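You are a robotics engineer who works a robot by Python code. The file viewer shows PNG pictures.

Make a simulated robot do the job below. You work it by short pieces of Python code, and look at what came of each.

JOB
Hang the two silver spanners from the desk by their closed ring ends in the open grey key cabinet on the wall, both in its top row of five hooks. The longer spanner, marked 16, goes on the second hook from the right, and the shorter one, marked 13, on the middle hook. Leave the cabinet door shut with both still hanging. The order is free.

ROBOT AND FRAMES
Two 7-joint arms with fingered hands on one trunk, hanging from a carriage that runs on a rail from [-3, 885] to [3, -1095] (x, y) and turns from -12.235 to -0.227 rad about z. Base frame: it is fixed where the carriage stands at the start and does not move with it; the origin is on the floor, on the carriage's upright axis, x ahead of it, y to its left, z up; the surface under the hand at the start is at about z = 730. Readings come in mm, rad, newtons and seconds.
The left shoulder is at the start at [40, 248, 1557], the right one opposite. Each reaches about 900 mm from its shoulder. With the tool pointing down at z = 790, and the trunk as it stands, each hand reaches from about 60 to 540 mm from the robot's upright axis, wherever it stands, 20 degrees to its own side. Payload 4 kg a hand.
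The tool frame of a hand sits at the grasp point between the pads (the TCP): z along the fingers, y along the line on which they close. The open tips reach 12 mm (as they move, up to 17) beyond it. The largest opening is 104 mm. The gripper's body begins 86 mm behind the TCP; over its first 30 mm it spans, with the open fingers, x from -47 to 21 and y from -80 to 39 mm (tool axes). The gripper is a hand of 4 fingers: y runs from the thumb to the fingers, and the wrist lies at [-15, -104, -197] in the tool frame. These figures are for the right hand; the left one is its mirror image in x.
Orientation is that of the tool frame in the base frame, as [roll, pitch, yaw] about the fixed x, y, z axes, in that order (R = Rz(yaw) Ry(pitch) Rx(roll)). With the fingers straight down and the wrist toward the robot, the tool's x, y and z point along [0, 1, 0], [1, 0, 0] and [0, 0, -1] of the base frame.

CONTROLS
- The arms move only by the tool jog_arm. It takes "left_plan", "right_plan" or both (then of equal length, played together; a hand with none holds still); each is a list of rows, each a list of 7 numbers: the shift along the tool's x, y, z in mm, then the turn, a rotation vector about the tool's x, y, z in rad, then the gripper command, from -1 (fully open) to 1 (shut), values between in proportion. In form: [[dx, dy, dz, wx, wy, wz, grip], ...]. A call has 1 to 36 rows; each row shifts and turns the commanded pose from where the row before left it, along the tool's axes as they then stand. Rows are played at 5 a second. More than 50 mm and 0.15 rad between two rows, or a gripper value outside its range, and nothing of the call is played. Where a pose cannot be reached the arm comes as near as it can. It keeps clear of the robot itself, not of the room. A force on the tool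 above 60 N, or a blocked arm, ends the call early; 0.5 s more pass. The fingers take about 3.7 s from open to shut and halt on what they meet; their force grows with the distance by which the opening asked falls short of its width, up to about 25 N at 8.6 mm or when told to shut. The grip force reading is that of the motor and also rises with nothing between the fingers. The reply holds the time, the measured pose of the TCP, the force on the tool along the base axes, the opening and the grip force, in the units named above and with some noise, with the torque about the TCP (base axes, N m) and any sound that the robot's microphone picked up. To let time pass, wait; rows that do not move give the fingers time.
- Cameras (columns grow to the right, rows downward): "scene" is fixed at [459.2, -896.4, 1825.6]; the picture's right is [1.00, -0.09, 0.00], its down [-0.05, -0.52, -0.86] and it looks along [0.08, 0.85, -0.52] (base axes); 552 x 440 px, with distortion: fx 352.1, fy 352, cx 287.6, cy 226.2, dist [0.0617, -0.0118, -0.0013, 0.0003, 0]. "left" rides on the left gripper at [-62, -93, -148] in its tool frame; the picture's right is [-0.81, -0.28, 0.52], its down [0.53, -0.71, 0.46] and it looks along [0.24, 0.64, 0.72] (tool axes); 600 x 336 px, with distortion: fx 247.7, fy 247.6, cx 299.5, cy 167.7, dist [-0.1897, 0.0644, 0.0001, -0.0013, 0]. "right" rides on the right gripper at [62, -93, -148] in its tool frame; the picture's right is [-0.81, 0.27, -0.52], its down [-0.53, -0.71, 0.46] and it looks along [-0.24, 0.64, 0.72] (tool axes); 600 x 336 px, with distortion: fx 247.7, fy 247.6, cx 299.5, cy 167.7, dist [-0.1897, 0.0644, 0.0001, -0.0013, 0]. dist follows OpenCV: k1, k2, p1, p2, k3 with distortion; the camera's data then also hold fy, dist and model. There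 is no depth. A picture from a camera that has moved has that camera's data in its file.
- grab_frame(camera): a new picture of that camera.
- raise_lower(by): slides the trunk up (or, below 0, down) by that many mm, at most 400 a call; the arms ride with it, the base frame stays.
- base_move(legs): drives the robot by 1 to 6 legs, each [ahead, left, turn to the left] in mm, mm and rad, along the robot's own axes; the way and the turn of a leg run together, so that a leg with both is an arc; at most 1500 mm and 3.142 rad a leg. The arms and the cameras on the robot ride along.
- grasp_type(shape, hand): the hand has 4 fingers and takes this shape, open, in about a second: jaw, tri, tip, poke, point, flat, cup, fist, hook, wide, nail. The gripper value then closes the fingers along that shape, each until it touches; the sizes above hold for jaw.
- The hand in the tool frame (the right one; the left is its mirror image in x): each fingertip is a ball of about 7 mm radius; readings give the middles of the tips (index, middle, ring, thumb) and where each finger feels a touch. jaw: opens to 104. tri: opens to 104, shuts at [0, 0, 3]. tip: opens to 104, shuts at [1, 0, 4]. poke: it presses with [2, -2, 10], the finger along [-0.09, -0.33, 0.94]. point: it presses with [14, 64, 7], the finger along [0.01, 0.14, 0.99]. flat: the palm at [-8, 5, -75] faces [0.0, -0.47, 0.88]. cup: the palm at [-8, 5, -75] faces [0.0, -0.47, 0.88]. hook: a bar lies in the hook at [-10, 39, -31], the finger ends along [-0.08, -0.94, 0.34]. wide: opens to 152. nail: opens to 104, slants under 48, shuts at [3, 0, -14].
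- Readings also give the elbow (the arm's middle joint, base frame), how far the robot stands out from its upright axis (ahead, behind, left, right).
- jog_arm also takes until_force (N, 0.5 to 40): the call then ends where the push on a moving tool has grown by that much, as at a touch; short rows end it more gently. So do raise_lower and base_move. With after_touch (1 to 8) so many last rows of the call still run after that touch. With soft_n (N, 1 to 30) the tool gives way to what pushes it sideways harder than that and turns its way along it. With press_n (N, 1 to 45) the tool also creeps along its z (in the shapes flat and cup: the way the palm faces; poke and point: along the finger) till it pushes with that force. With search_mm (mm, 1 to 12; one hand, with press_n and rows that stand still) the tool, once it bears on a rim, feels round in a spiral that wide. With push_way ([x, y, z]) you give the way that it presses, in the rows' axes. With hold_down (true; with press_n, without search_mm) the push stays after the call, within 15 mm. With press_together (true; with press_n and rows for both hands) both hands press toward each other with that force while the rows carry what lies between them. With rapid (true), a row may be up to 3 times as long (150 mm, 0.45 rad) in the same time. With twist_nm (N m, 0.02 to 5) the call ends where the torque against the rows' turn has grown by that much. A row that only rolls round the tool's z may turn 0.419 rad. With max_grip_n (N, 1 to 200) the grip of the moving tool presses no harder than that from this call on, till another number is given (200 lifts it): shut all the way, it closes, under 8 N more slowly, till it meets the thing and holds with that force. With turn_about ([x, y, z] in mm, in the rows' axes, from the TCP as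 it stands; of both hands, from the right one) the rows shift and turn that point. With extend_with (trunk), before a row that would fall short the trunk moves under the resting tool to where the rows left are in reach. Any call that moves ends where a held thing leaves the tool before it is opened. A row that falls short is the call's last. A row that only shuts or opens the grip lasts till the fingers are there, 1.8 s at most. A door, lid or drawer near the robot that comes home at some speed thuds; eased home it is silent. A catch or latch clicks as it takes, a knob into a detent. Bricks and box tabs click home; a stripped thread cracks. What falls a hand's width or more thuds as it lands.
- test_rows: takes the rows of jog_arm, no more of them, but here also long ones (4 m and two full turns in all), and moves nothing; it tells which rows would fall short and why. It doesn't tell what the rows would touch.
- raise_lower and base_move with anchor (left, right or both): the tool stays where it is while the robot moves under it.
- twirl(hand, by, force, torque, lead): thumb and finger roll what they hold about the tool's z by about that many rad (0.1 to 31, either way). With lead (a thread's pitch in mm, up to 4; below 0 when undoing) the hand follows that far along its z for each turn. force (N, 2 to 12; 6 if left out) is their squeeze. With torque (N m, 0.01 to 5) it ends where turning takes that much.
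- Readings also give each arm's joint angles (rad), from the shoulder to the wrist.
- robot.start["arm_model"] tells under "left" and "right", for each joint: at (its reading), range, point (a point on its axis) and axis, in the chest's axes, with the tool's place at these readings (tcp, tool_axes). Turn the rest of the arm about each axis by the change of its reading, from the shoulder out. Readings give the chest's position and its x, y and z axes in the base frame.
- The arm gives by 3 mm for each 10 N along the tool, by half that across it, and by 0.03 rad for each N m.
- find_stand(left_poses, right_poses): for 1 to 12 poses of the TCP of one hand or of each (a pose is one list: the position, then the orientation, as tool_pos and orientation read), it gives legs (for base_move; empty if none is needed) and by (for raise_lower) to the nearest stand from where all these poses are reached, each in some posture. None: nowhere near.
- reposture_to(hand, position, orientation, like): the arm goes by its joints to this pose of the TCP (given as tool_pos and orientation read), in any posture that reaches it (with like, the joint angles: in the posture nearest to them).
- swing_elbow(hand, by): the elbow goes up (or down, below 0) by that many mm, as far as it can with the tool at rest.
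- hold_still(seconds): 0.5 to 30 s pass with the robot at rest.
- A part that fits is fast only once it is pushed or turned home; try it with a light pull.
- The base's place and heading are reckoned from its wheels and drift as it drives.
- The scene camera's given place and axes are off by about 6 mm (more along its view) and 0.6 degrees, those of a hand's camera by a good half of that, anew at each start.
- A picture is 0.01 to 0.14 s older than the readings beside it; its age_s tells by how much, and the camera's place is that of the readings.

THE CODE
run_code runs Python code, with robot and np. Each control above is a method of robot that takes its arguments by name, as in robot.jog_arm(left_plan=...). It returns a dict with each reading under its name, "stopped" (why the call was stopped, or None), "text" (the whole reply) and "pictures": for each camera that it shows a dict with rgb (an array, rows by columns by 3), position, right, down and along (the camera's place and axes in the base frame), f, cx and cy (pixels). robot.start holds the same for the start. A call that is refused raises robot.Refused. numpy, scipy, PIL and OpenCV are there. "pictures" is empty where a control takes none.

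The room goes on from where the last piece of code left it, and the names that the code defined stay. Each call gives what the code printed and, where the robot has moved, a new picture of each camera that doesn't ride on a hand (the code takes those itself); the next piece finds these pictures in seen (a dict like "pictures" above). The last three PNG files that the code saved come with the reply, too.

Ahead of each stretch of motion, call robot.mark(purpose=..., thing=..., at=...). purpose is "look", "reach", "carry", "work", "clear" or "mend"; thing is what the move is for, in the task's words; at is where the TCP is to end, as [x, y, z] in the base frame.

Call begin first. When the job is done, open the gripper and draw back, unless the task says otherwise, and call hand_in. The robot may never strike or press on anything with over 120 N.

Request:
begin()

```text
The code runs in /workdir/runs/start0.
clock: 0.0
left_tool_pos: [611.5, 125.6, 1651.5]
left_orientation: [3.142, 0.0, 1.573]
left_contact_force: [-0.4, -0.4, -0.1]
left_ft_torque: [-0.02, -0.03, -0.04]
left_width: 103.5
left_grasp_force: 0.1
left_shape: jaw
left_fingertips: [[-5.9, 58.1, 3.0], [10.8, 58.3, 3.7], [28.5, 60.4, -0.1], [0.0, -59.7, 2.1]]
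left_joint angles: [1.792, 0.447, -1.058, 1.375, 1.126, -1.789, 0.78]
left_elbow: [334.8, 366.2, 1644.2]
right_tool_pos: [533.1, -348.6, 1674.4]
right_orientation: [3.142, -0.001, 1.571]
right_contact_force: [-0.5, -0.3, 0.9]
right_ft_torque: [0.02, -0.02, 0.0]
right_width: 103.9
right_grasp_force: 0.1
right_shape: jaw
right_fingertips: [[5.3, 57.7, 2.8], [-10.5, 58.0, 4.2], [-27.9, 58.7, 0.0], [0.0, -58.8, 2.6]]
right_joint angles: [1.721, 0.962, -0.848, 1.613, -1.847, 1.874, -2.635]
right_elbow: [238.1, -498.2, 1610.3]
trunk travel left (down, up): [-679.0, 84.0]
robot x, y, heading: [1.9, 0.2, 0.001]
stands out: [688.0, 94.0, 447.0, 581.0]
chest position: [-0.6, 0.1, 1556.7]
chest axes: [[1.0, 0.0, 0.0], [0.0, 1.0, 0.0], [0.0, 0.0, 1.0]]
at 0 s; pictures: scene
```

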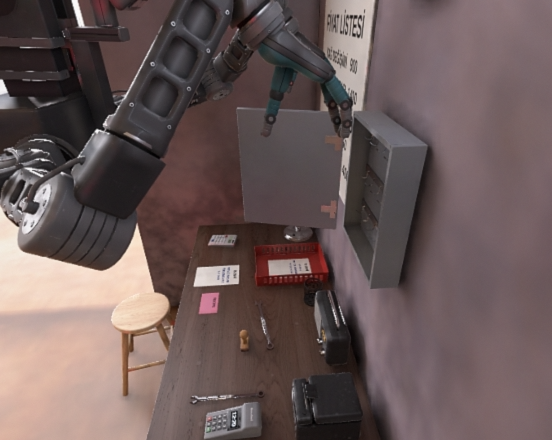

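```python
from PIL import Image
import cv2, json
print(robot.start.keys())
print(robot.start['arm_model'])
def save(p,name,scale=2,crop=None):
    im=Image.fromarray(p['rgb'] if isinstance(p,dict) else p)
    if crop: im=im.crop(crop)
    im=im.resize((int(im.width*scale),int(im.height*scale)),Image.LANCZOS); im.save(name)
P0={}
for c in ['scene','left','right']:
    r=robot.grab_frame(camera=c)
    p=r['pictures'][c]; P0[c]=p
    print(c,{k:v for k,v in p.items() if k!='rgb'})
    save(p,c+'.png',2)
```

```text
dict_keys(['stopped', 'text', 'clock', 'left_tool_pos', 'left_orientation', 'left_contact_force', 'left_ft_torque', 'left_width', 'left_grasp_force', 'left_shape', 'left_fingertips', 'left_joint angles', 'left_elbow', 'right_tool_pos', 'right_orientation', 'right_contact_force', 'right_ft_torque', 'right_width', 'right_grasp_force', 'right_shape', 'right_fingertips', 'right_joint angles', 'right_elbow', 'trunk travel left (down, up)', 'robot x, y, heading', 'stands out', 'chest position', 'chest axes', 'pictures', 'arm_model'])
{'left': {'at': [1.79228, 0.44698, -1.0568, 1.37549, 1.12539, -1.78826, 0.78069], 'range': [[-1.15192, 2.96706], [-0.40143, 2.56563], [-2.56563, 2.56563], [0.03491, 2.51327], [-2.86234, 2.86234], [-2.00713, 2.00713], [-3.00197, 3.00197]], 'point': [[40.0, 176.5, 0.0], [40.0, 248.3, 0.0], [125.6, 290.4, 19.3], [333.4, 364.4, 81.6], [406.2, 304.9, 150.6], [507.8, 140.9, 291.7], [540.9, 140.9, 247.7]], 'axis': [[0.0, -1.0, 0.0], [-0.2197, 0.0, 0.9756], [-0.8797, -0.4323, -0.1981], [0.3987, -0.4433, -0.8028], [-0.4251, 0.6864, -0.5901], [-0.5616, -0.7113, -0.4228], [-0.6014, 0.0, 0.7989]], 'slides': [False, False, False, False, False, False, False], 'tcp': [612.2, 125.8, 94.4], 'tool_axes': [[-0.0009, 1.0, -0.0006], [1.0, 0.0009, -0.0005], [-0.0005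, -0.0006, -1.0]]}, 'right': {'at': [1.72107, 0.96133, -0.84893, 1.61234, -1.84708, 1.87518, -2.63475], 'range': [[-1.15192, 2.96706], [-0.40143, 2.56563], [-2.56563, 2.56563], [0.03491, 2.51327], [-2.86234, 2.86234], [-2.00713, 2.00713], [-3.00197, 3.00197]], 'point': [[40.0, -176.5, 0.0], [40.0, -248.3, 0.0], [95.1, -328.1, 8.4], [239.3, -501.1, 50.8], [312.0, -473.6, 137.7], [428.1, -362.9, 314.9], [461.2, -362.9, 271.0]], 'axis': [[0.0, -1.0, 0.0], [0.1497, 0.0, -0.9887], [0.566, -0.8199, 0.0857], [-0.648, -0.3783, 0.661], [0.4856, 0.4634, 0.7412], [-0.3876, 0.8742, -0.2925], [0.602, -0.0003, -0.7985]], 'slides': [False, False, False, False, False, False, False], 'tcp': [532.6, -347.9, 117.7], 'tool_axes': [[0.0001, 1.0, -0.0003], [1.0, -0.0001, 0.0002], [0.0002, -0.0003, -1.0]]}}
scene {'position': array([ 459.2, -896.4, 1825.6]), 'right': array([ 0.9955, -0.0948,  0.    ]), 'down': array([-0.0491, -0.5154, -0.8555]), 'along': array([ 0.0811,  0.8517, -0.5177]), 'f': 352.1, 'cx': 287.6, 'cy': 226.2, 'fy': 352.0, 'dist': array([ 0.0617, -0.0118, -0.0013,  0.0003,  0.    ]), 'model': 'radial', 'age_s': 0.032}
left {'position': array([ 518.5,   63.1, 1799.6]), 'right': array([-0.2741, -0.8123, -0.5149]), 'down': array([-0.7138,  0.5306, -0.4572]), 'along': array([ 0.6445,  0.2422, -0.7252]), 'f': 247.7, 'cx': 299.5, 'cy': 167.7, 'fy': 247.6, 'dist': array([-1.897e-01,  6.440e-02,  1.000e-04, -1.300e-03,  0.000e+00]), 'model': 'radial', 'age_s': 0.03}
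right {'position': array([ 438.6, -285.4, 1823.2]), 'right': array([ 0.2742, -0.8109,  0.5169]), 'down': array([-0.7135, -0.532 , -0.4559]), 'along': array([ 0.6448, -0.2438, -0.7245]), 'f': 247.7, 'cx': 299.5, 'cy': 167.7, 'fy': 247.6, 'dist': array([-1.897e-01,  6.440e-02,  1.000e-04, -1.300e-03,  0.000e+00]), 'model': 'radial', 'age_s': 0.035}
at 0 s; pictures: scene.png, left.png, right.png
```

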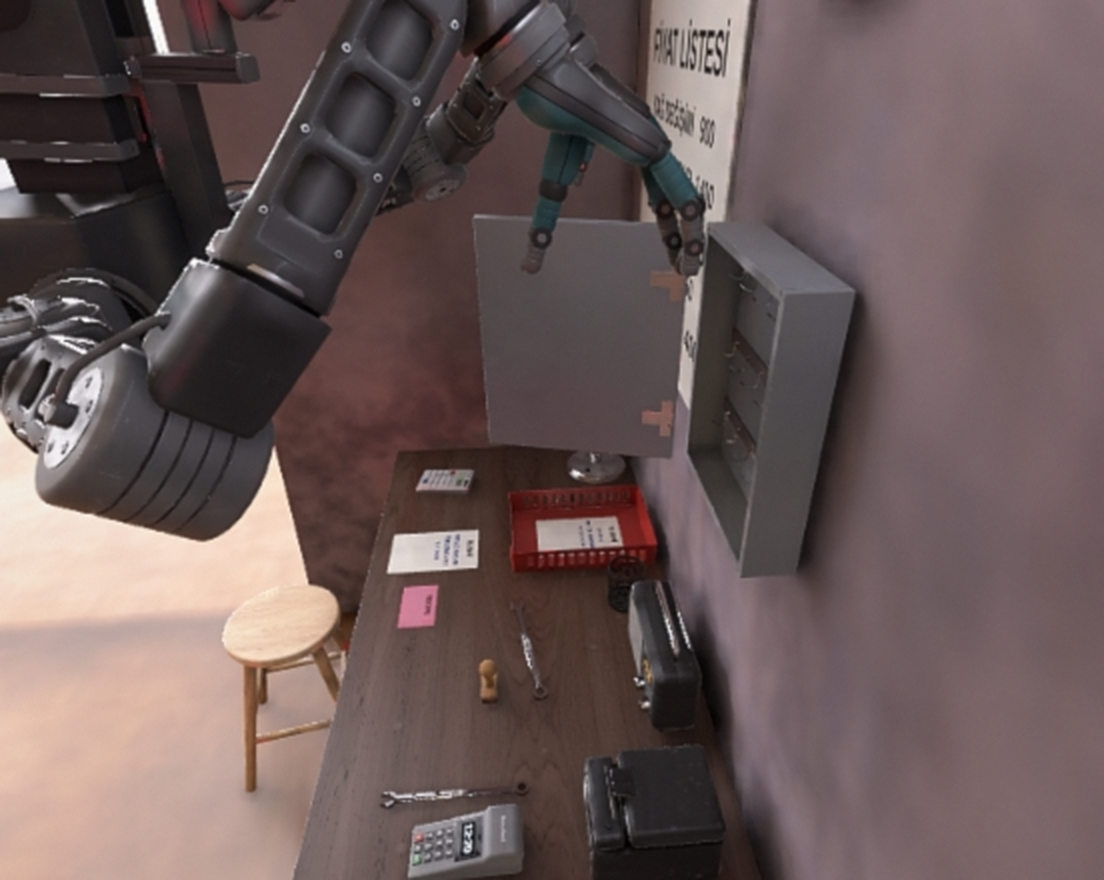

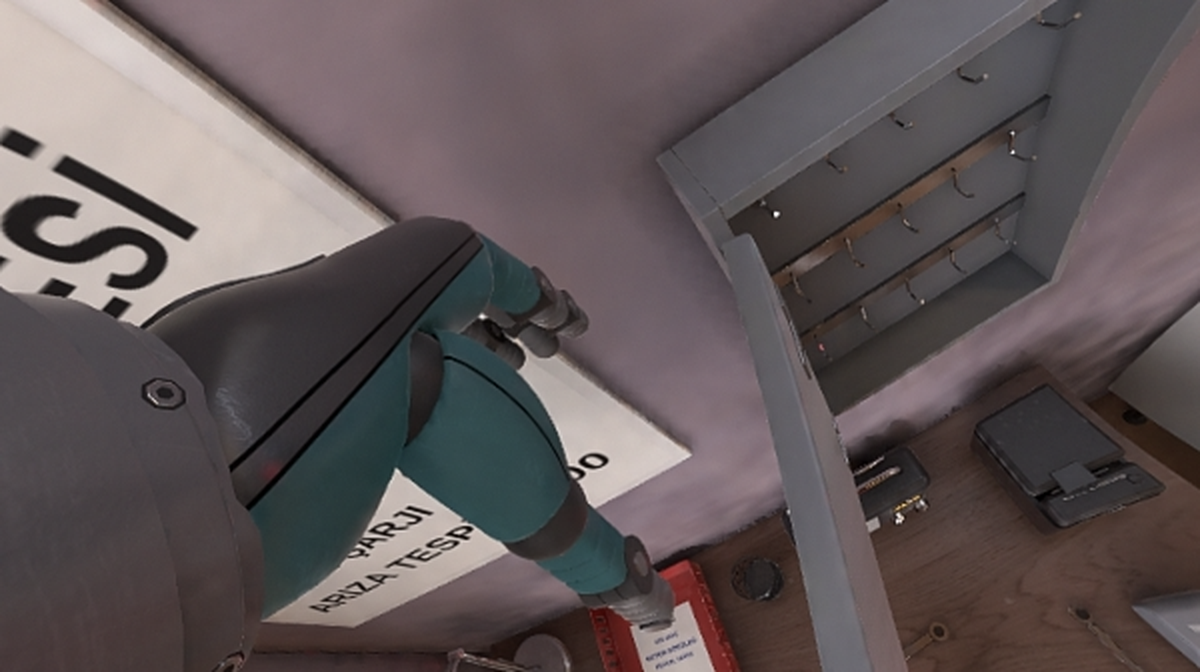

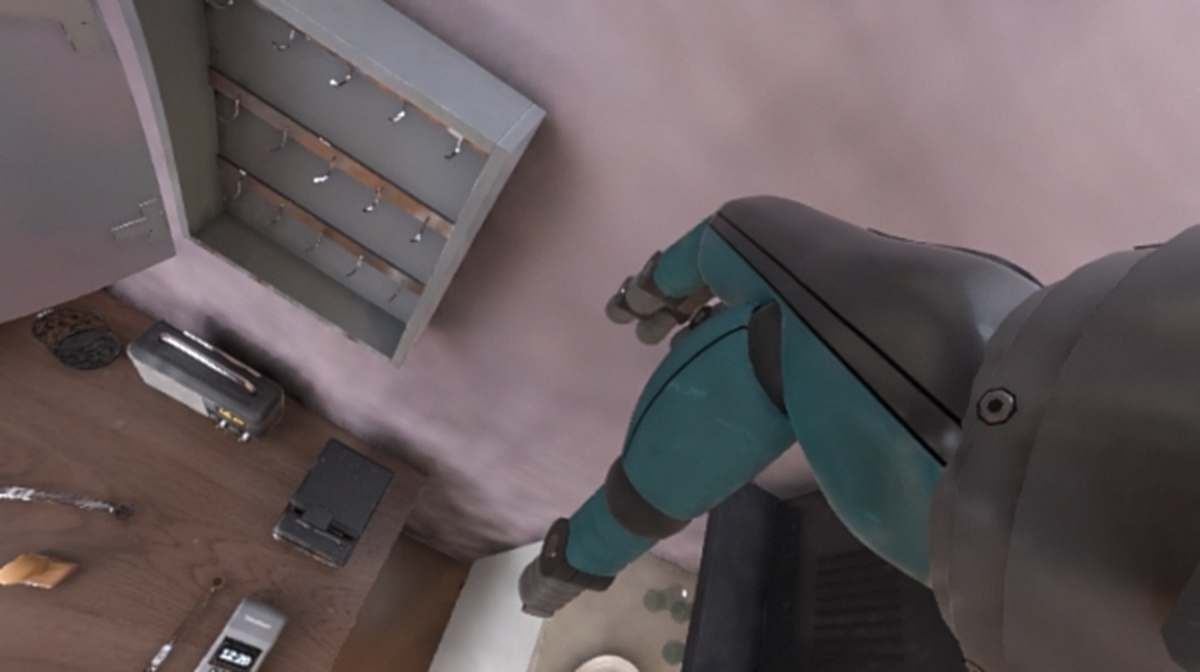

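```python
from scipy.spatial.transform import Rotation as Rot
from PIL import ImageDraw
np.set_printoptions(precision=3,suppress=True,linewidth=160)
def Kof(p): return np.array([[p['f'],0,p['cx']],[0,p['fy'],p['cy']],[0,0,1.]])
def Rcam(p): return np.array([p['right'],p['down'],p['along']])
def ray(p,uv):
    n=cv2.undistortPointsIter(np.array([[uv]],float),Kof(p),np.array(p['dist']),None,None,(cv2.TERM_CRITERIA_COUNT|cv2.TERM_CRITERIA_EPS,100,1e-10))[0,0]
    d=Rcam(p).T@np.array([n[0],n[1],1]); return np.array(p['position'],float),d/np.linalg.norm(d)
def proj(p,X):
    X=np.atleast_2d(np.array(X,float)); Xc=(X-p['position'])@Rcam(p).T
    uv,_=cv2.projectPoints(Xc,np.zeros(3),np.zeros(3),Kof(p),np.array(p['dist'])); return uv[:,0]
def onplane(p,uv,val,ax=2):
    o,d=ray(p,uv); return o+d*(val-o[ax])/d[ax]
def tri(*obs):
    A=np.zeros((3,3));b=np.zeros(3);rs=[ray(p,uv) for p,uv in obs]
    for o,d in rs:
        M=np.eye(3)-np.outer(d,d);A+=M;b+=M@o
    X=np.linalg.solve(A,b)
    return X,np.array([np.linalg.norm(np.cross(X-o,d)) for o,d in rs])
def zoom(p,box,name,s=8,pts=None,grid=10,gamma=1.0):
    a=p['rgb'] if isinstance(p,dict) else p
    if gamma!=1: a=(255*(a/255.)**gamma).astype(np.uint8)
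    im=Image.fromarray(a).crop(box); im=im.resize((im.width*s,im.height*s),Image.BICUBIC)
    d=ImageDraw.Draw(im)
    for u in range((box[0]//grid+1)*grid,box[2],grid):
        x=(u-box[0]+.5)*s; d.line([x,0,x,8],fill=(255,255,0)); d.text((x+2,8),str(u),fill=(255,255,0))
    for v in range((box[1]//grid+1)*grid,box[3],grid):
        y=(v-box[1]+.5)*s; d.line([0,y,8,y],fill=(255,255,0)); d.text((10,y-4),str(v),fill=(255,255,0))
    if pts is not None:
        for u,v in pts:
            x=(u-box[0]+.5)*s;y=(v-box[1]+.5)*s; d.ellipse([x-2,y-2,x+2,y+2],outline=(0,255,0))
    im.save(name)
def avg(c,n=8):
    ps=[robot.grab_frame(camera=c)['pictures'][c] for i in range(n)]
    p=dict(ps[-1]); p['rgb']=np.mean([q['rgb'].astype(float) for q in ps],0).round().astype(np.uint8)
    for k in ['position','right','down','along']: p[k]=np.mean([q[k] for q in ps],0)
    return p
for c in P0: P0[c]=avg(c)
zoom(P0['scene'],(330,100,440,300),'a.png',6,gamma=.7)
zoom(P0['left'],(320,0,600,220),'b.png',5,gamma=.7)
zoom(P0['right'],(50,0,290,200),'c.png',5,gamma=.7)
```

```text
at 0 s; pictures: a.png, b.png, c.png
```

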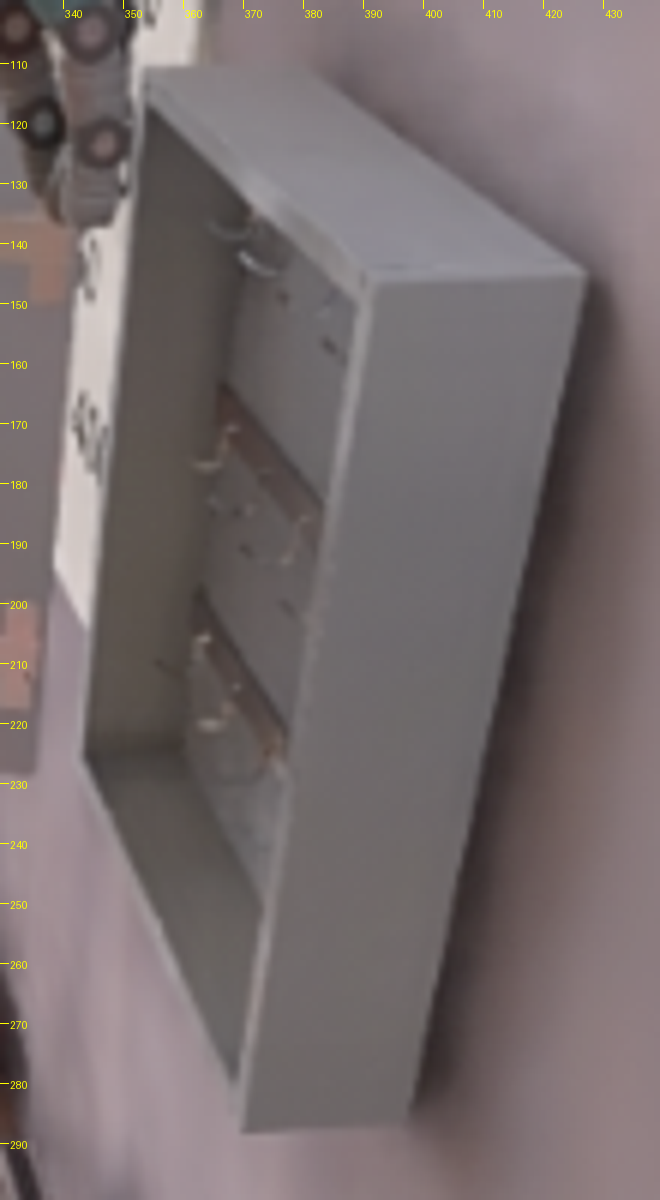

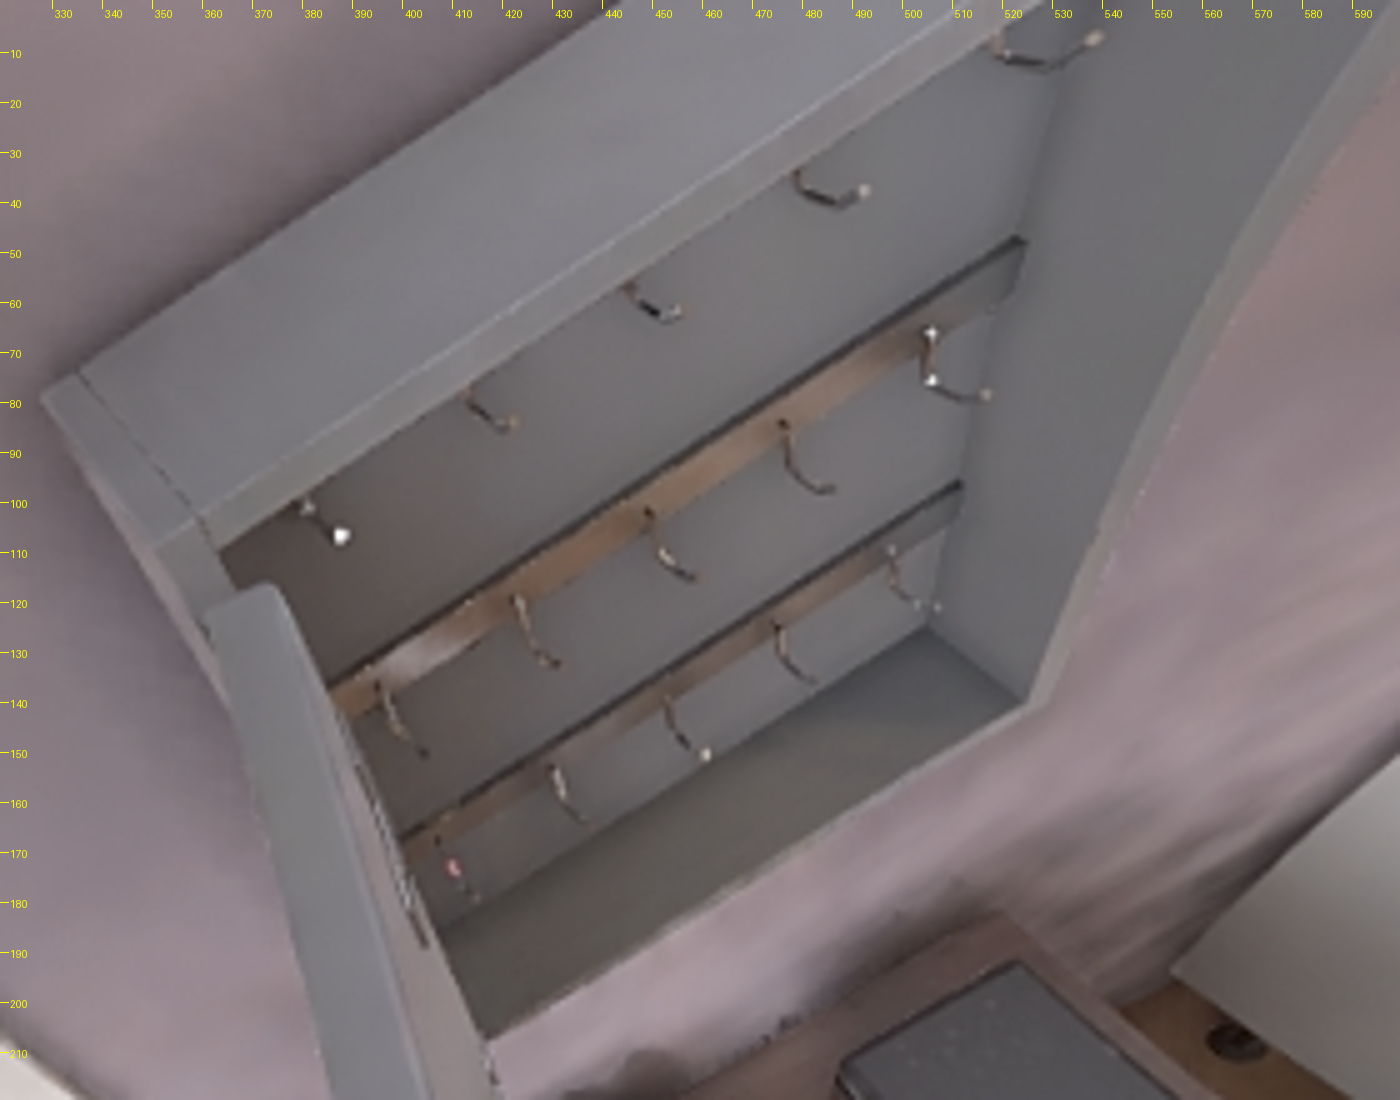

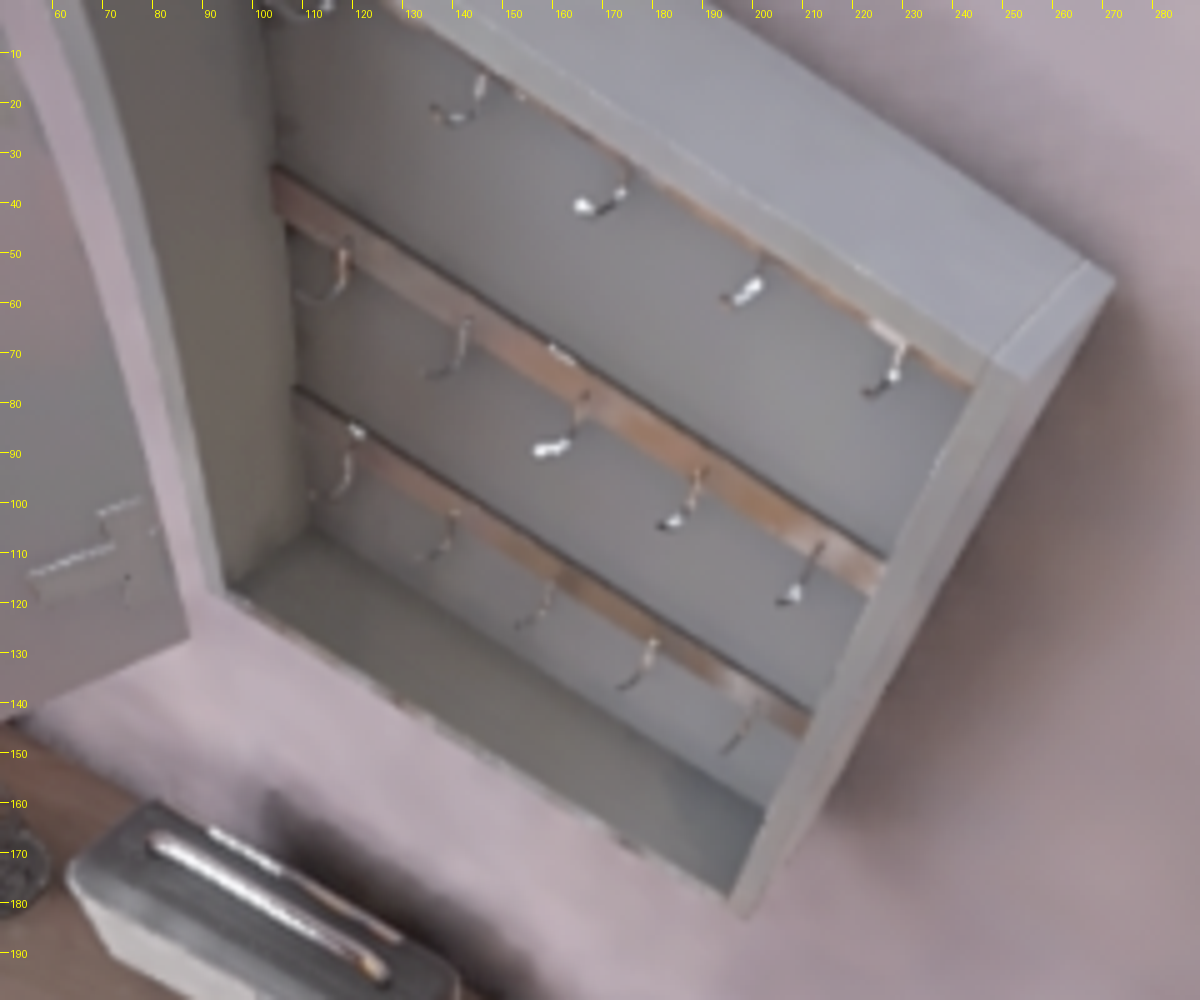

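```python
def Z(box,s): return lambda x,y:(box[0]+x/s-.5,box[1]+y/s-.5)
zs=Z((330,100),6);zl=Z((320,0),5);zr=Z((50,0),5)
S,L,Rr=P0['scene'],P0['left'],P0['right']
pairs={'t2':((514,422),(433,108)),'t3':((677,311),(582,205)),'t4':((864,190),(725,298)),'t5':((1095,38),(867,393)),
'm2':((558,663),(430,376)),'m3':((694,576),(540,451)),'m4':((832,488),(660,525)),'m5':((987,394),(780,602)),
'b3':((706,754),(519,626)),'b4':((814,681),(620,687)),
'mroot1':((379,683),(347,242)),'mroot2':((517,598),(468,319)),'mroot3':((649,513),(585,396)),'mroot4':((784,424),(703,471)),'mroot5':((931,331),(822,546)),
'inBR':((1029,703),(730,897))}
for k,(a,b) in pairs.items(): print(k,*tri((L,zl(*a)),(Rr,zr(*b))))
print('TR front',*tri((S,zs(374,281)),(Rr,zr(1024,380))))
print('TR back',*tri((S,zs(587,270)),(Rr,zr(1116,282))))
print('BR front',*tri((S,zs(243,1133)),(Rr,zr(748,920))))
print('TL front',*tri((S,zs(143,68)),(L,zl(154,546))))
print('TL back',*tri((S,zs(308,68)),(L,zl(40,396))))
print('inBL',*tri((S,zs(88,755)),(Rr,zr(225,587))))
for z in [730]:
    print('sp A',onplane(S,(540/2,692/2),z),onplane(S,(518/2,603/2),z))
    print('sp B',onplane(S,(522/2,789/2),z),onplane(S,(385/2,798/2),z))
zoom(S,(170,280,300,430),'a.png',8,gamma=.7)
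zoom(L,(430,270,600,336),'b.png',8,gamma=.7)
zoom(Rr,(0,220,160,336),'c.png',8,gamma=.7)
```

```text
t2 [ 738.573  -48.082 1559.475] [1.279 1.279]
t3 [ 740.999  -99.647 1558.061] [1.232 1.232]
t4 [ 739.692 -152.849 1559.322] [1.497 1.497]
t5 [ 739.566 -205.274 1559.278] [1.472 1.472]
m2 [ 743.222  -48.471 1446.12 ] [0.919 0.919]
m3 [ 740.955  -99.469 1448.204] [0.326 0.326]
m4 [ 741.139 -151.78  1448.745] [1.136 1.136]
m5 [ 739.559 -204.825 1450.255] [1.719 1.719]
b3 [ 739.828 -100.714 1339.233] [1.092 1.092]
b4 [ 741.615 -151.618 1338.749] [1.19 1.19]
mroot1 [ 762.785    3.781 1462.074] [0.4 0.4]
mroot2 [ 762.339  -48.406 1462.317] [1.218 1.218]
mroot3 [ 763.459 -100.018 1460.652] [1.342 1.342]
mroot4 [ 763.813 -152.546 1461.006] [1.538 1.538]
mroot5 [ 763.132 -205.359 1462.246] [2.155 2.155]
inBR [ 717.103 -237.597 1269.358] [2.45 2.45]
TR front [ 726.656 -247.525 1603.928] [3.759 3.759]
TR back [ 796.078 -248.51  1605.136] [3.671 3.671]
BR front [ 726.761 -249.452 1241.414] [1.347 1.347]
TL front [ 725.474   47.598 1600.635] [1.839 1.839]
TL back [ 800.122   47.47  1598.867] [2.237 2.237]
inBL [ 731.567   52.708 1241.143] [0.601 0.601]
sp A [479.549  29.248 730.   ] [443.479 275.986 730.   ]
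sp B [ 439.628 -165.421  730.   ] [ 215.324 -157.901  730.   ]
at 0 s; pictures: a.png, b.png, c.png
```

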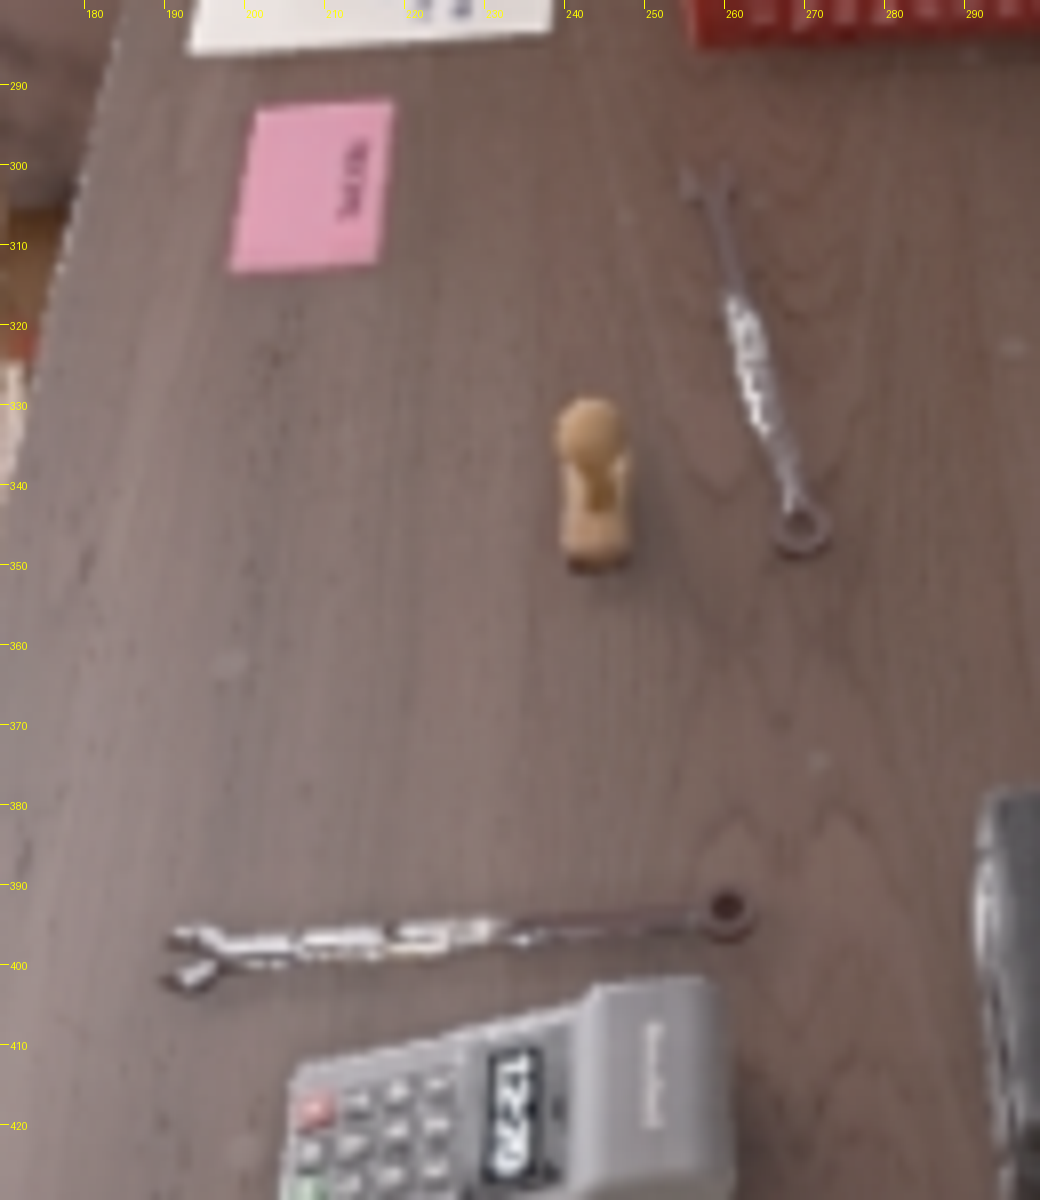

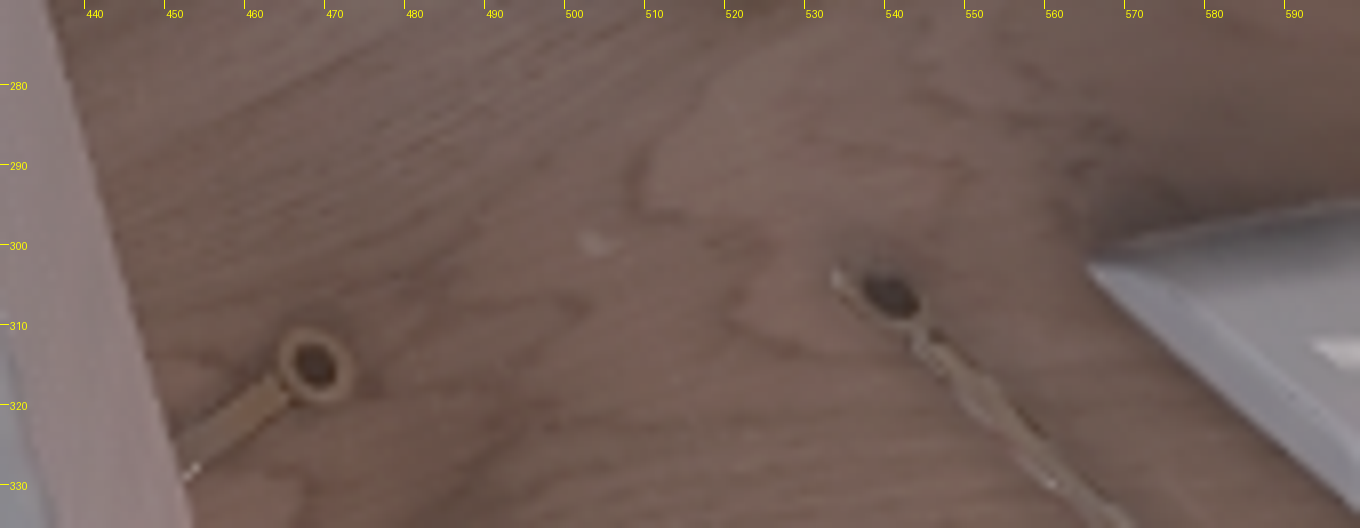

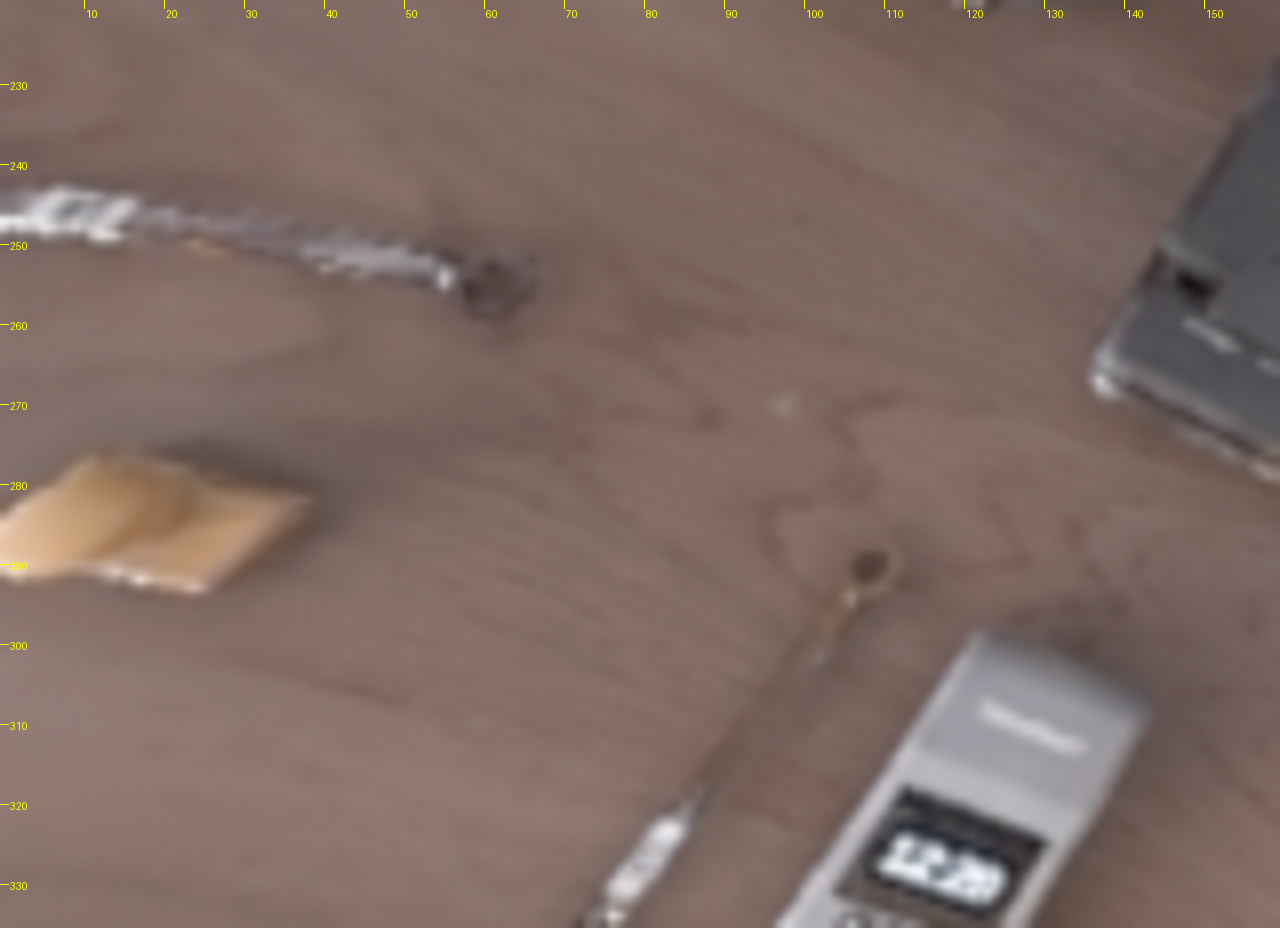

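```python
zs2=Z((170,280),8);zl2=Z((430,270),8);zr2=Z((0,220),8)
print('ringA',*tri((S,zs2(801,525)),(L,zl2(316,366)),(Rr,zr2(495,285))))
print('ringB',*tri((S,zs2(727,907)),(L,zl2(890,296)),(Rr,zr2(871,567))))
print('spot',*tri((S,zs2(820,762)),(L,zl2(594,243)),(Rr,zr2(783,405))))
for nm,uv in dict(ringA=(801,525),jawA=(707,190),endA=(705,168),ringB=(727,907),jawB=(195,958),endB=(165,960),stampTop=(592,430),stampB1=(565,572),stampB2=(630,570),pos1=(298,1067),pos2=(594,988),pos3=(712,977)).items():
    print(nm,onplane(S,zs2(*uv),735),onplane(S,zs2(*uv),780))
print('pos corner',*tri((S,zs2(712,977)),(L,zl2(1088,264)),(Rr,zr2(977,632))))
print('stamp top',*tri((S,zs2(592,430)),(Rr,zr2(60,520))))
zoom(S,(220,90,360,250),'a.png',7,gamma=.7)
zoom(L,(340,100,480,336),'b.png',5,gamma=.7)
zoom(Rr,(0,0,140,200),'c.png',6,gamma=.7)
```

```text
ringA [475.008  37.595 726.653] [3.518 2.919 1.721]
ringB [ 435.131 -157.899  729.858] [2.824 3.826 2.176]
spot [477.285 -85.567 719.413] [3.529 3.72  2.84 ]
ringA [478.238  29.259 735.   ] [477.453  -8.935 780.   ]
jawA [438.376 260.18  735.   ] [439.236 212.458 780.   ]
endA [437.651 277.537 735.   ] [438.54  229.098 780.   ]
ringB [ 437.805 -162.793  735.   ] [ 438.688 -193.063  780.   ]
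jawB [ 221.013 -162.629  735.   ] [ 230.841 -192.906  780.   ]
endB [ 208.998 -162.181  735.   ] [ 219.321 -192.476  780.   ]
stampTop [378.056  97.335 735.   ] [381.404  56.332 780.   ]
stampB1 [366.702  13.107 735.   ] [370.519 -24.421 780.   ]
stampB2 [397.021  11.193 735.   ] [399.587 -26.256 780.   ]
pos1 [ 267.642 -212.909  735.   ] [ 275.546 -241.111  780.   ]
pos2 [ 383.244 -192.48   735.   ] [ 386.378 -221.525  780.   ]
pos3 [ 430.93  -192.608  735.   ] [ 432.097 -221.648  780.   ]
pos corner [ 430.616 -209.628  760.314] [1.134 1.493 1.55 ]
stamp top [377.811  65.919 769.55 ] [2.81 2.81]
at 0 s; pictures: a.png, b.png, c.png
```

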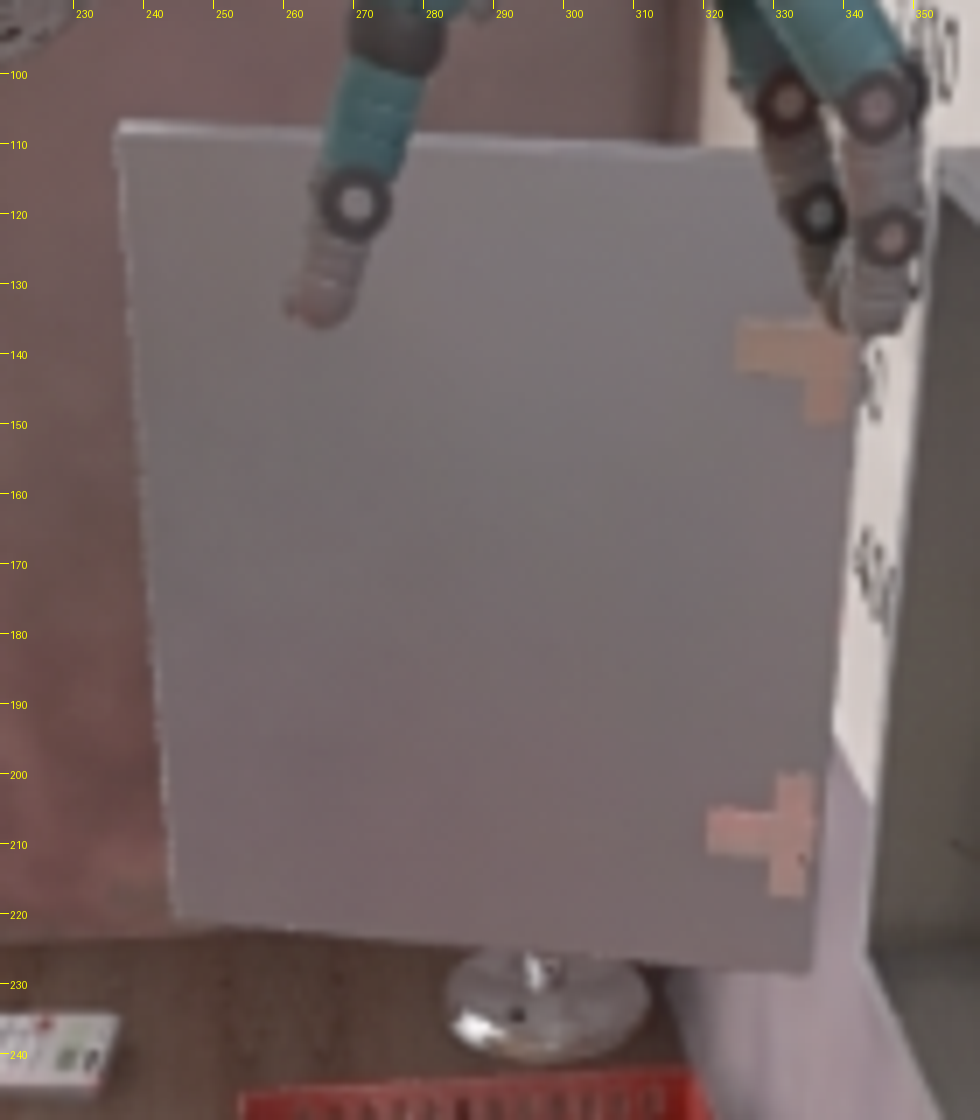

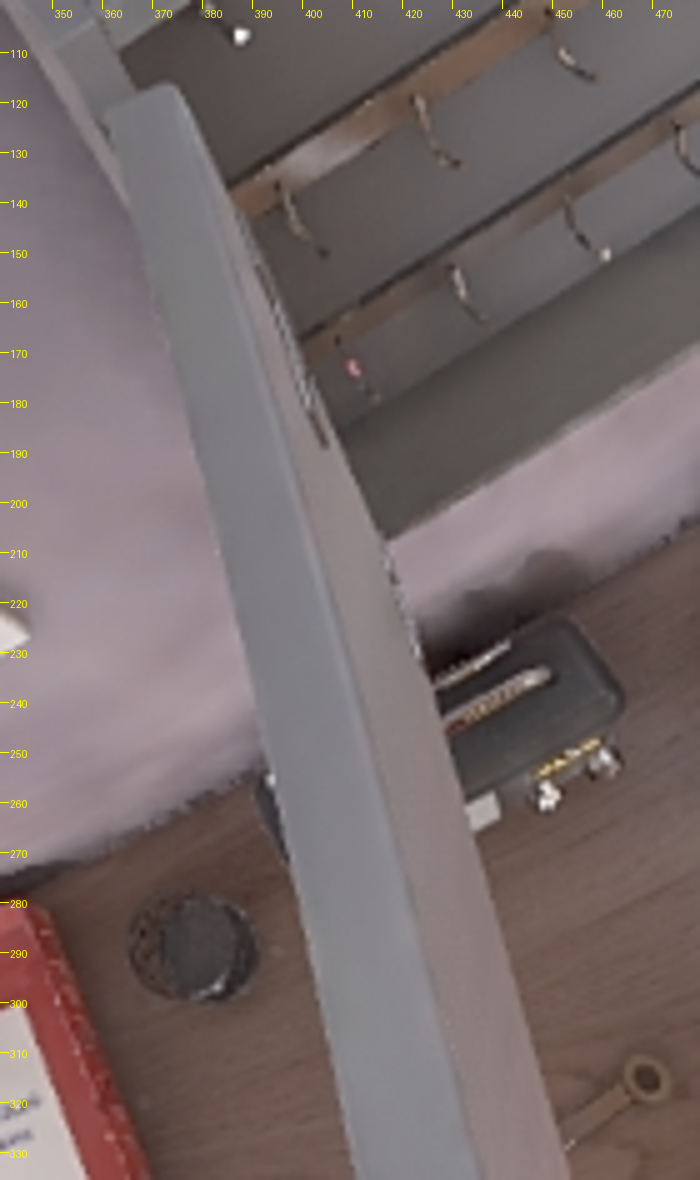

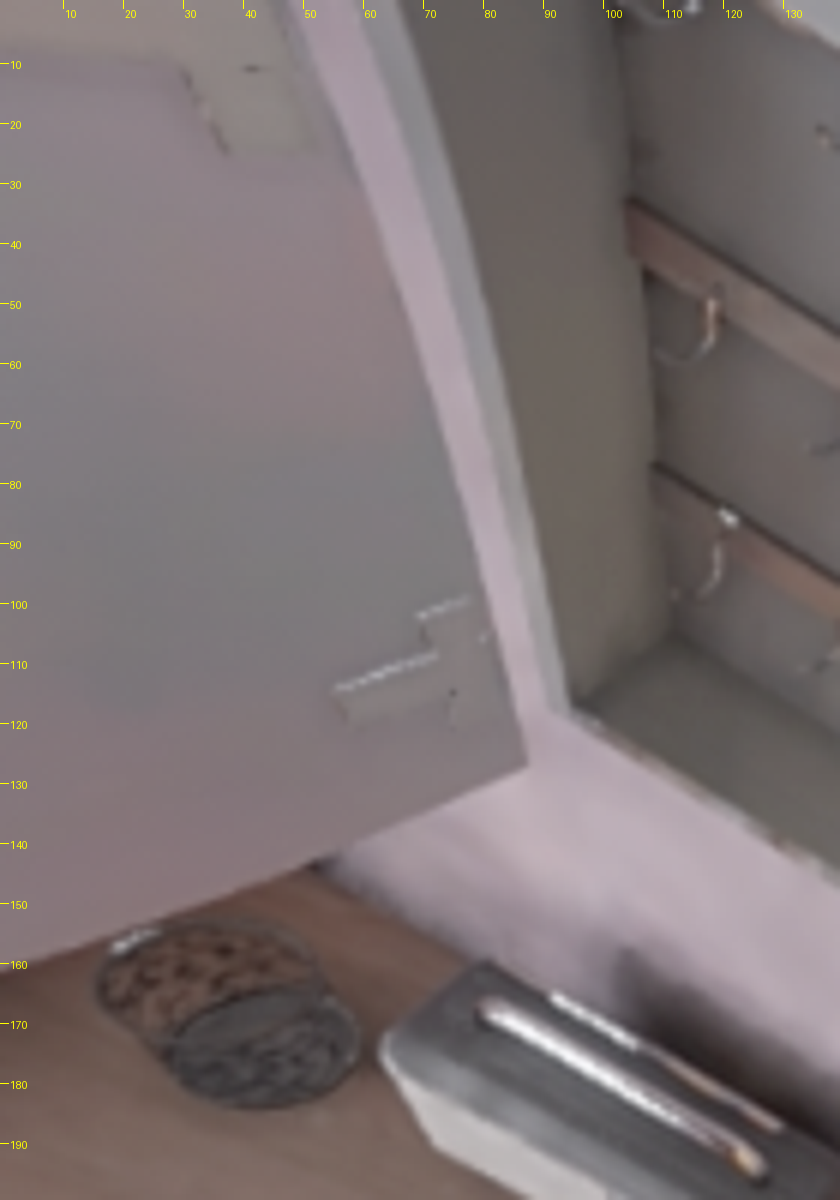

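```python
from scipy.optimize import least_squares
zs3=Z((220,90),7);zl3=Z((340,100),5);zr3=Z((0,0),6)
obs={k:{'left':zl(*a),'right':zr(*b)} for k,(a,b) in pairs.items() if k not in('inBR',)}
obs.update({'TRf':{'scene':zs(374,281),'right':zr(1024,380)},'TRb':{'scene':zs(587,270),'right':zr(1116,282)},'BRf':{'scene':zs(243,1133),'right':zr(748,920)},
'TLf':{'scene':zs(143,68),'left':zl(154,546)},'TLb':{'scene':zs(308,68),'left':zl(40,396)},
'ringA':{'scene':zs2(801,525),'left':zl2(316,366),'right':zr2(495,285)},'ringB':{'scene':zs2(727,907),'left':zl2(890,296),'right':zr2(871,567)},
'spot':{'scene':zs2(820,762),'left':zl2(594,243),'right':zr2(783,405)},
'doorBH':{'scene':zs3(811,973),'right':zr3(528,766)},'hdot':{'scene':zs3(803,860),'right':zr3(453,692)}})
names=list(obs); cams=['scene','left','right']
def adj(p,v):
    q=dict(p); R=Rot.from_rotvec(v[3:]).as_matrix()
    q['position']=p['position']+v[:3]
    for k in['right','down','along']: q[k]=R@p[k]
    return q
X0=np.array([tri(*[(P0[c],uv) for c,uv in obs[n].items()])[0] for n in names])
def res(x):
    C={c:adj(P0[c],x[6*i:6*i+6]) for i,c in enumerate(cams)}; X=dict(zip(names,x[18:].reshape(-1,3))); r=[]
    for n in names:
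        for c,uv in obs[n].items(): r+=list((proj(C[c],X[n])[0]-uv)/0.5)
    r+=list(x[0:3]/4)+list(x[3:6]/0.006)+list(x[6:9]/2)+list(x[9:12]/0.0035)+list(x[12:15]/2)+list(x[15:18]/0.0035)
    zt=np.array([X[n][2] for n in['TRf','TRb','TLf','TLb']]); r+=list((zt-zt.mean())/0.5)
    r+=list((X['TRf']-X['BRf'])[:2]/0.5)
    r+=[(X['spot'][2]-730)/6]
    return np.array(r)
sol=least_squares(res,np.r_[np.zeros(18),X0.ravel()],loss='soft_l1',x_scale='jac')
print(sol.x[:18].reshape(3,6),sol.cost)
C0={c:adj(P0[c],sol.x[6*i:6*i+6]) for i,c in enumerate(cams)}; camadj=sol.x[:18].reshape(3,6).copy()
XX=dict(zip(names,sol.x[18:].reshape(-1,3)))
for n in names: print(n,XX[n])
for nm,y,pts in [('t5',XX['t5'][1],[(995,35),(1003,58),(1050,66),(1095,38)]),('t4',XX['t4'][1],[(796,172),(800,190),(842,202),(864,190)]),('m5',XX['m5'][1],[(931,331),(931,380),(962,398),(987,394)])]:
    print(nm,[onplane(C0['left'],zl(*p),y,1).round(1) for p in pts])
print('t2 R',[onplane(C0['right'],zr(*p),XX['t2'][1],1).round(1) for p in [(483,75),(477,108),(452,122),(433,108)]])
print('m1 R',[onplane(C0['right'],zr(*p),XX['mroot1'][1],1).round(1) for p in [(347,242),(340,284),(316,300),(298,292)]])
zt=XX['TRf'][2]
print('door top free',onplane(C0['scene'],zs3(118,132),zt),onplane(C0['scene'],zs3(120,120),zt),'bottom free',onplane(C0['scene'],zs3(176,918),XX['doorBH'][2]))
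print('door top L',[onplane(C0['left'],zl3(*p),zt).round(1) for p in [(102,113),(174,82),(358,1178),(485,1178)]])
print('inner back corner',onplane(C0['left'],zl(925,627),XX['TRf'][1]+12,1),onplane(C0['left'],zl(1029,703),XX['TRf'][1]+12,1), 'rail',onplane(C0['left'],zl(1018,235),XX['TRf'][1]+12,1),onplane(C0['left'],zl(1027,245),XX['TRf'][1]+12,1))
print('top front lower edge',onplane(C0['left'],zl(218,552),XX['TLf'][0],0),onplane(C0['right'],zr(977,387),XX['TRf'][0],0))
for nm,uv in dict(ringA=(801,525),jawA=(707,190),endA=(705,168),ringB=(727,907),jawB=(195,958),endB=(165,960)).items():
    print(nm,onplane(C0['scene'],zs2(*uv),XX['ringB'][2]))
```

```text
[[ 0.494 -2.406  2.163  0.009 -0.     0.007]
 [-0.22   0.043  0.953  0.001 -0.001  0.001]
 [ 0.096  0.486 -2.748  0.003  0.002 -0.005]] 14.325783654968042
t2 [ 740.03   -48.472 1557.49 ]
t3 [ 742.07  -100.229 1556.325]
t4 [ 740.365 -153.495 1557.754]
t5 [ 739.939 -205.901 1557.875]
m2 [ 744.552  -48.56  1443.838]
m3 [ 742.001  -99.699 1446.27 ]
m4 [ 741.783 -152.14  1446.997]
m5 [ 739.848 -205.188 1448.651]
b3 [ 740.647 -100.695 1337.086]
b4 [ 742.175 -151.682 1336.833]
mroot1 [ 764.765    3.992 1459.451]
mroot2 [ 763.852  -48.537 1459.925]
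mroot3 [ 764.596 -100.347 1458.522]
mroot4 [ 764.602 -152.978 1459.087]
mroot5 [ 763.563 -205.826 1460.422]
TRf [ 720.19  -248.971 1609.737]
TRb [ 789.355 -249.754 1609.893]
BRf [ 720.232 -249.074 1252.045]
TLf [ 719.467   48.567 1609.778]
TLb [ 791.554   48.374 1609.326]
ringA [473.573  37.943 742.217]
ringB [ 433.868 -155.235  742.477]
spot [475.582 -83.445 732.791]
doorBH [ 692.485   34.645 1254.844]
hdot [ 677.948   40.402 1309.468]
t5 [array([ 762.7, -205.9, 1554.8]), array([ 759.2, -205.9, 1549.8]), array([ 747.5, -205.9, 1550.2]), array([ 740. , -205.9, 1557.9])]
t4 [array([ 762.3, -153.5, 1554.1]), array([ 760.7, -153.5, 1549.2]), array([ 746.7, -153.5, 1551.5]), array([ 740.3, -153.5, 1557.7])]
m5 [array([ 762.6, -205.2, 1460.8]), array([ 759.7, -205.2, 1441.9]), array([ 747.6, -205.2, 1441.7]), array([ 739.7, -205.2, 1448.5])]
t2 R [array([ 761.6,  -48.5, 1561.6]), array([ 760. ,  -48.5, 1550.6]), array([ 748.9,  -48.5, 1549.6]), array([ 740.3,  -48.5, 1557.6])]
m1 R [array([ 764.3,    4. , 1459.2]), array([ 760.2,    4. , 1441.7]), array([ 748.3,    4. , 1440.6]), array([ 740.3,    4. , 1448.7])]
door top free [ 408.289  106.881 1609.737] [ 408.367  127.838 1609.737] bottom free [ 407.638  110.782 1254.844]
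door top L [array([ 695.3,   48.8, 1609.7]), array([ 691.6,   33.4, 1609.7]), array([ 512.6,   96.6, 1609.7]), array([ 507.3,   82. , 1609.7])]
inner back corner [ 770.296 -236.971 1265.088] [ 716.035 -236.971 1268.001] rail [ 768.947 -236.971 1470.422] [ 765.458 -236.971 1468.281]
top front lower edge [ 719.467   36.932 1597.577] [ 720.19  -238.453 1599.088]
ringA [472.806  38.537 742.477]
jawA [431.278 271.875 742.477]
endA [430.431 289.464 742.477]
ringB [ 433.576 -155.372  742.477]
jawB [ 216.596 -156.652  742.477]
endB [ 204.566 -156.281  742.477]
at 0 s; pictures: none, as the robot has not moved
```

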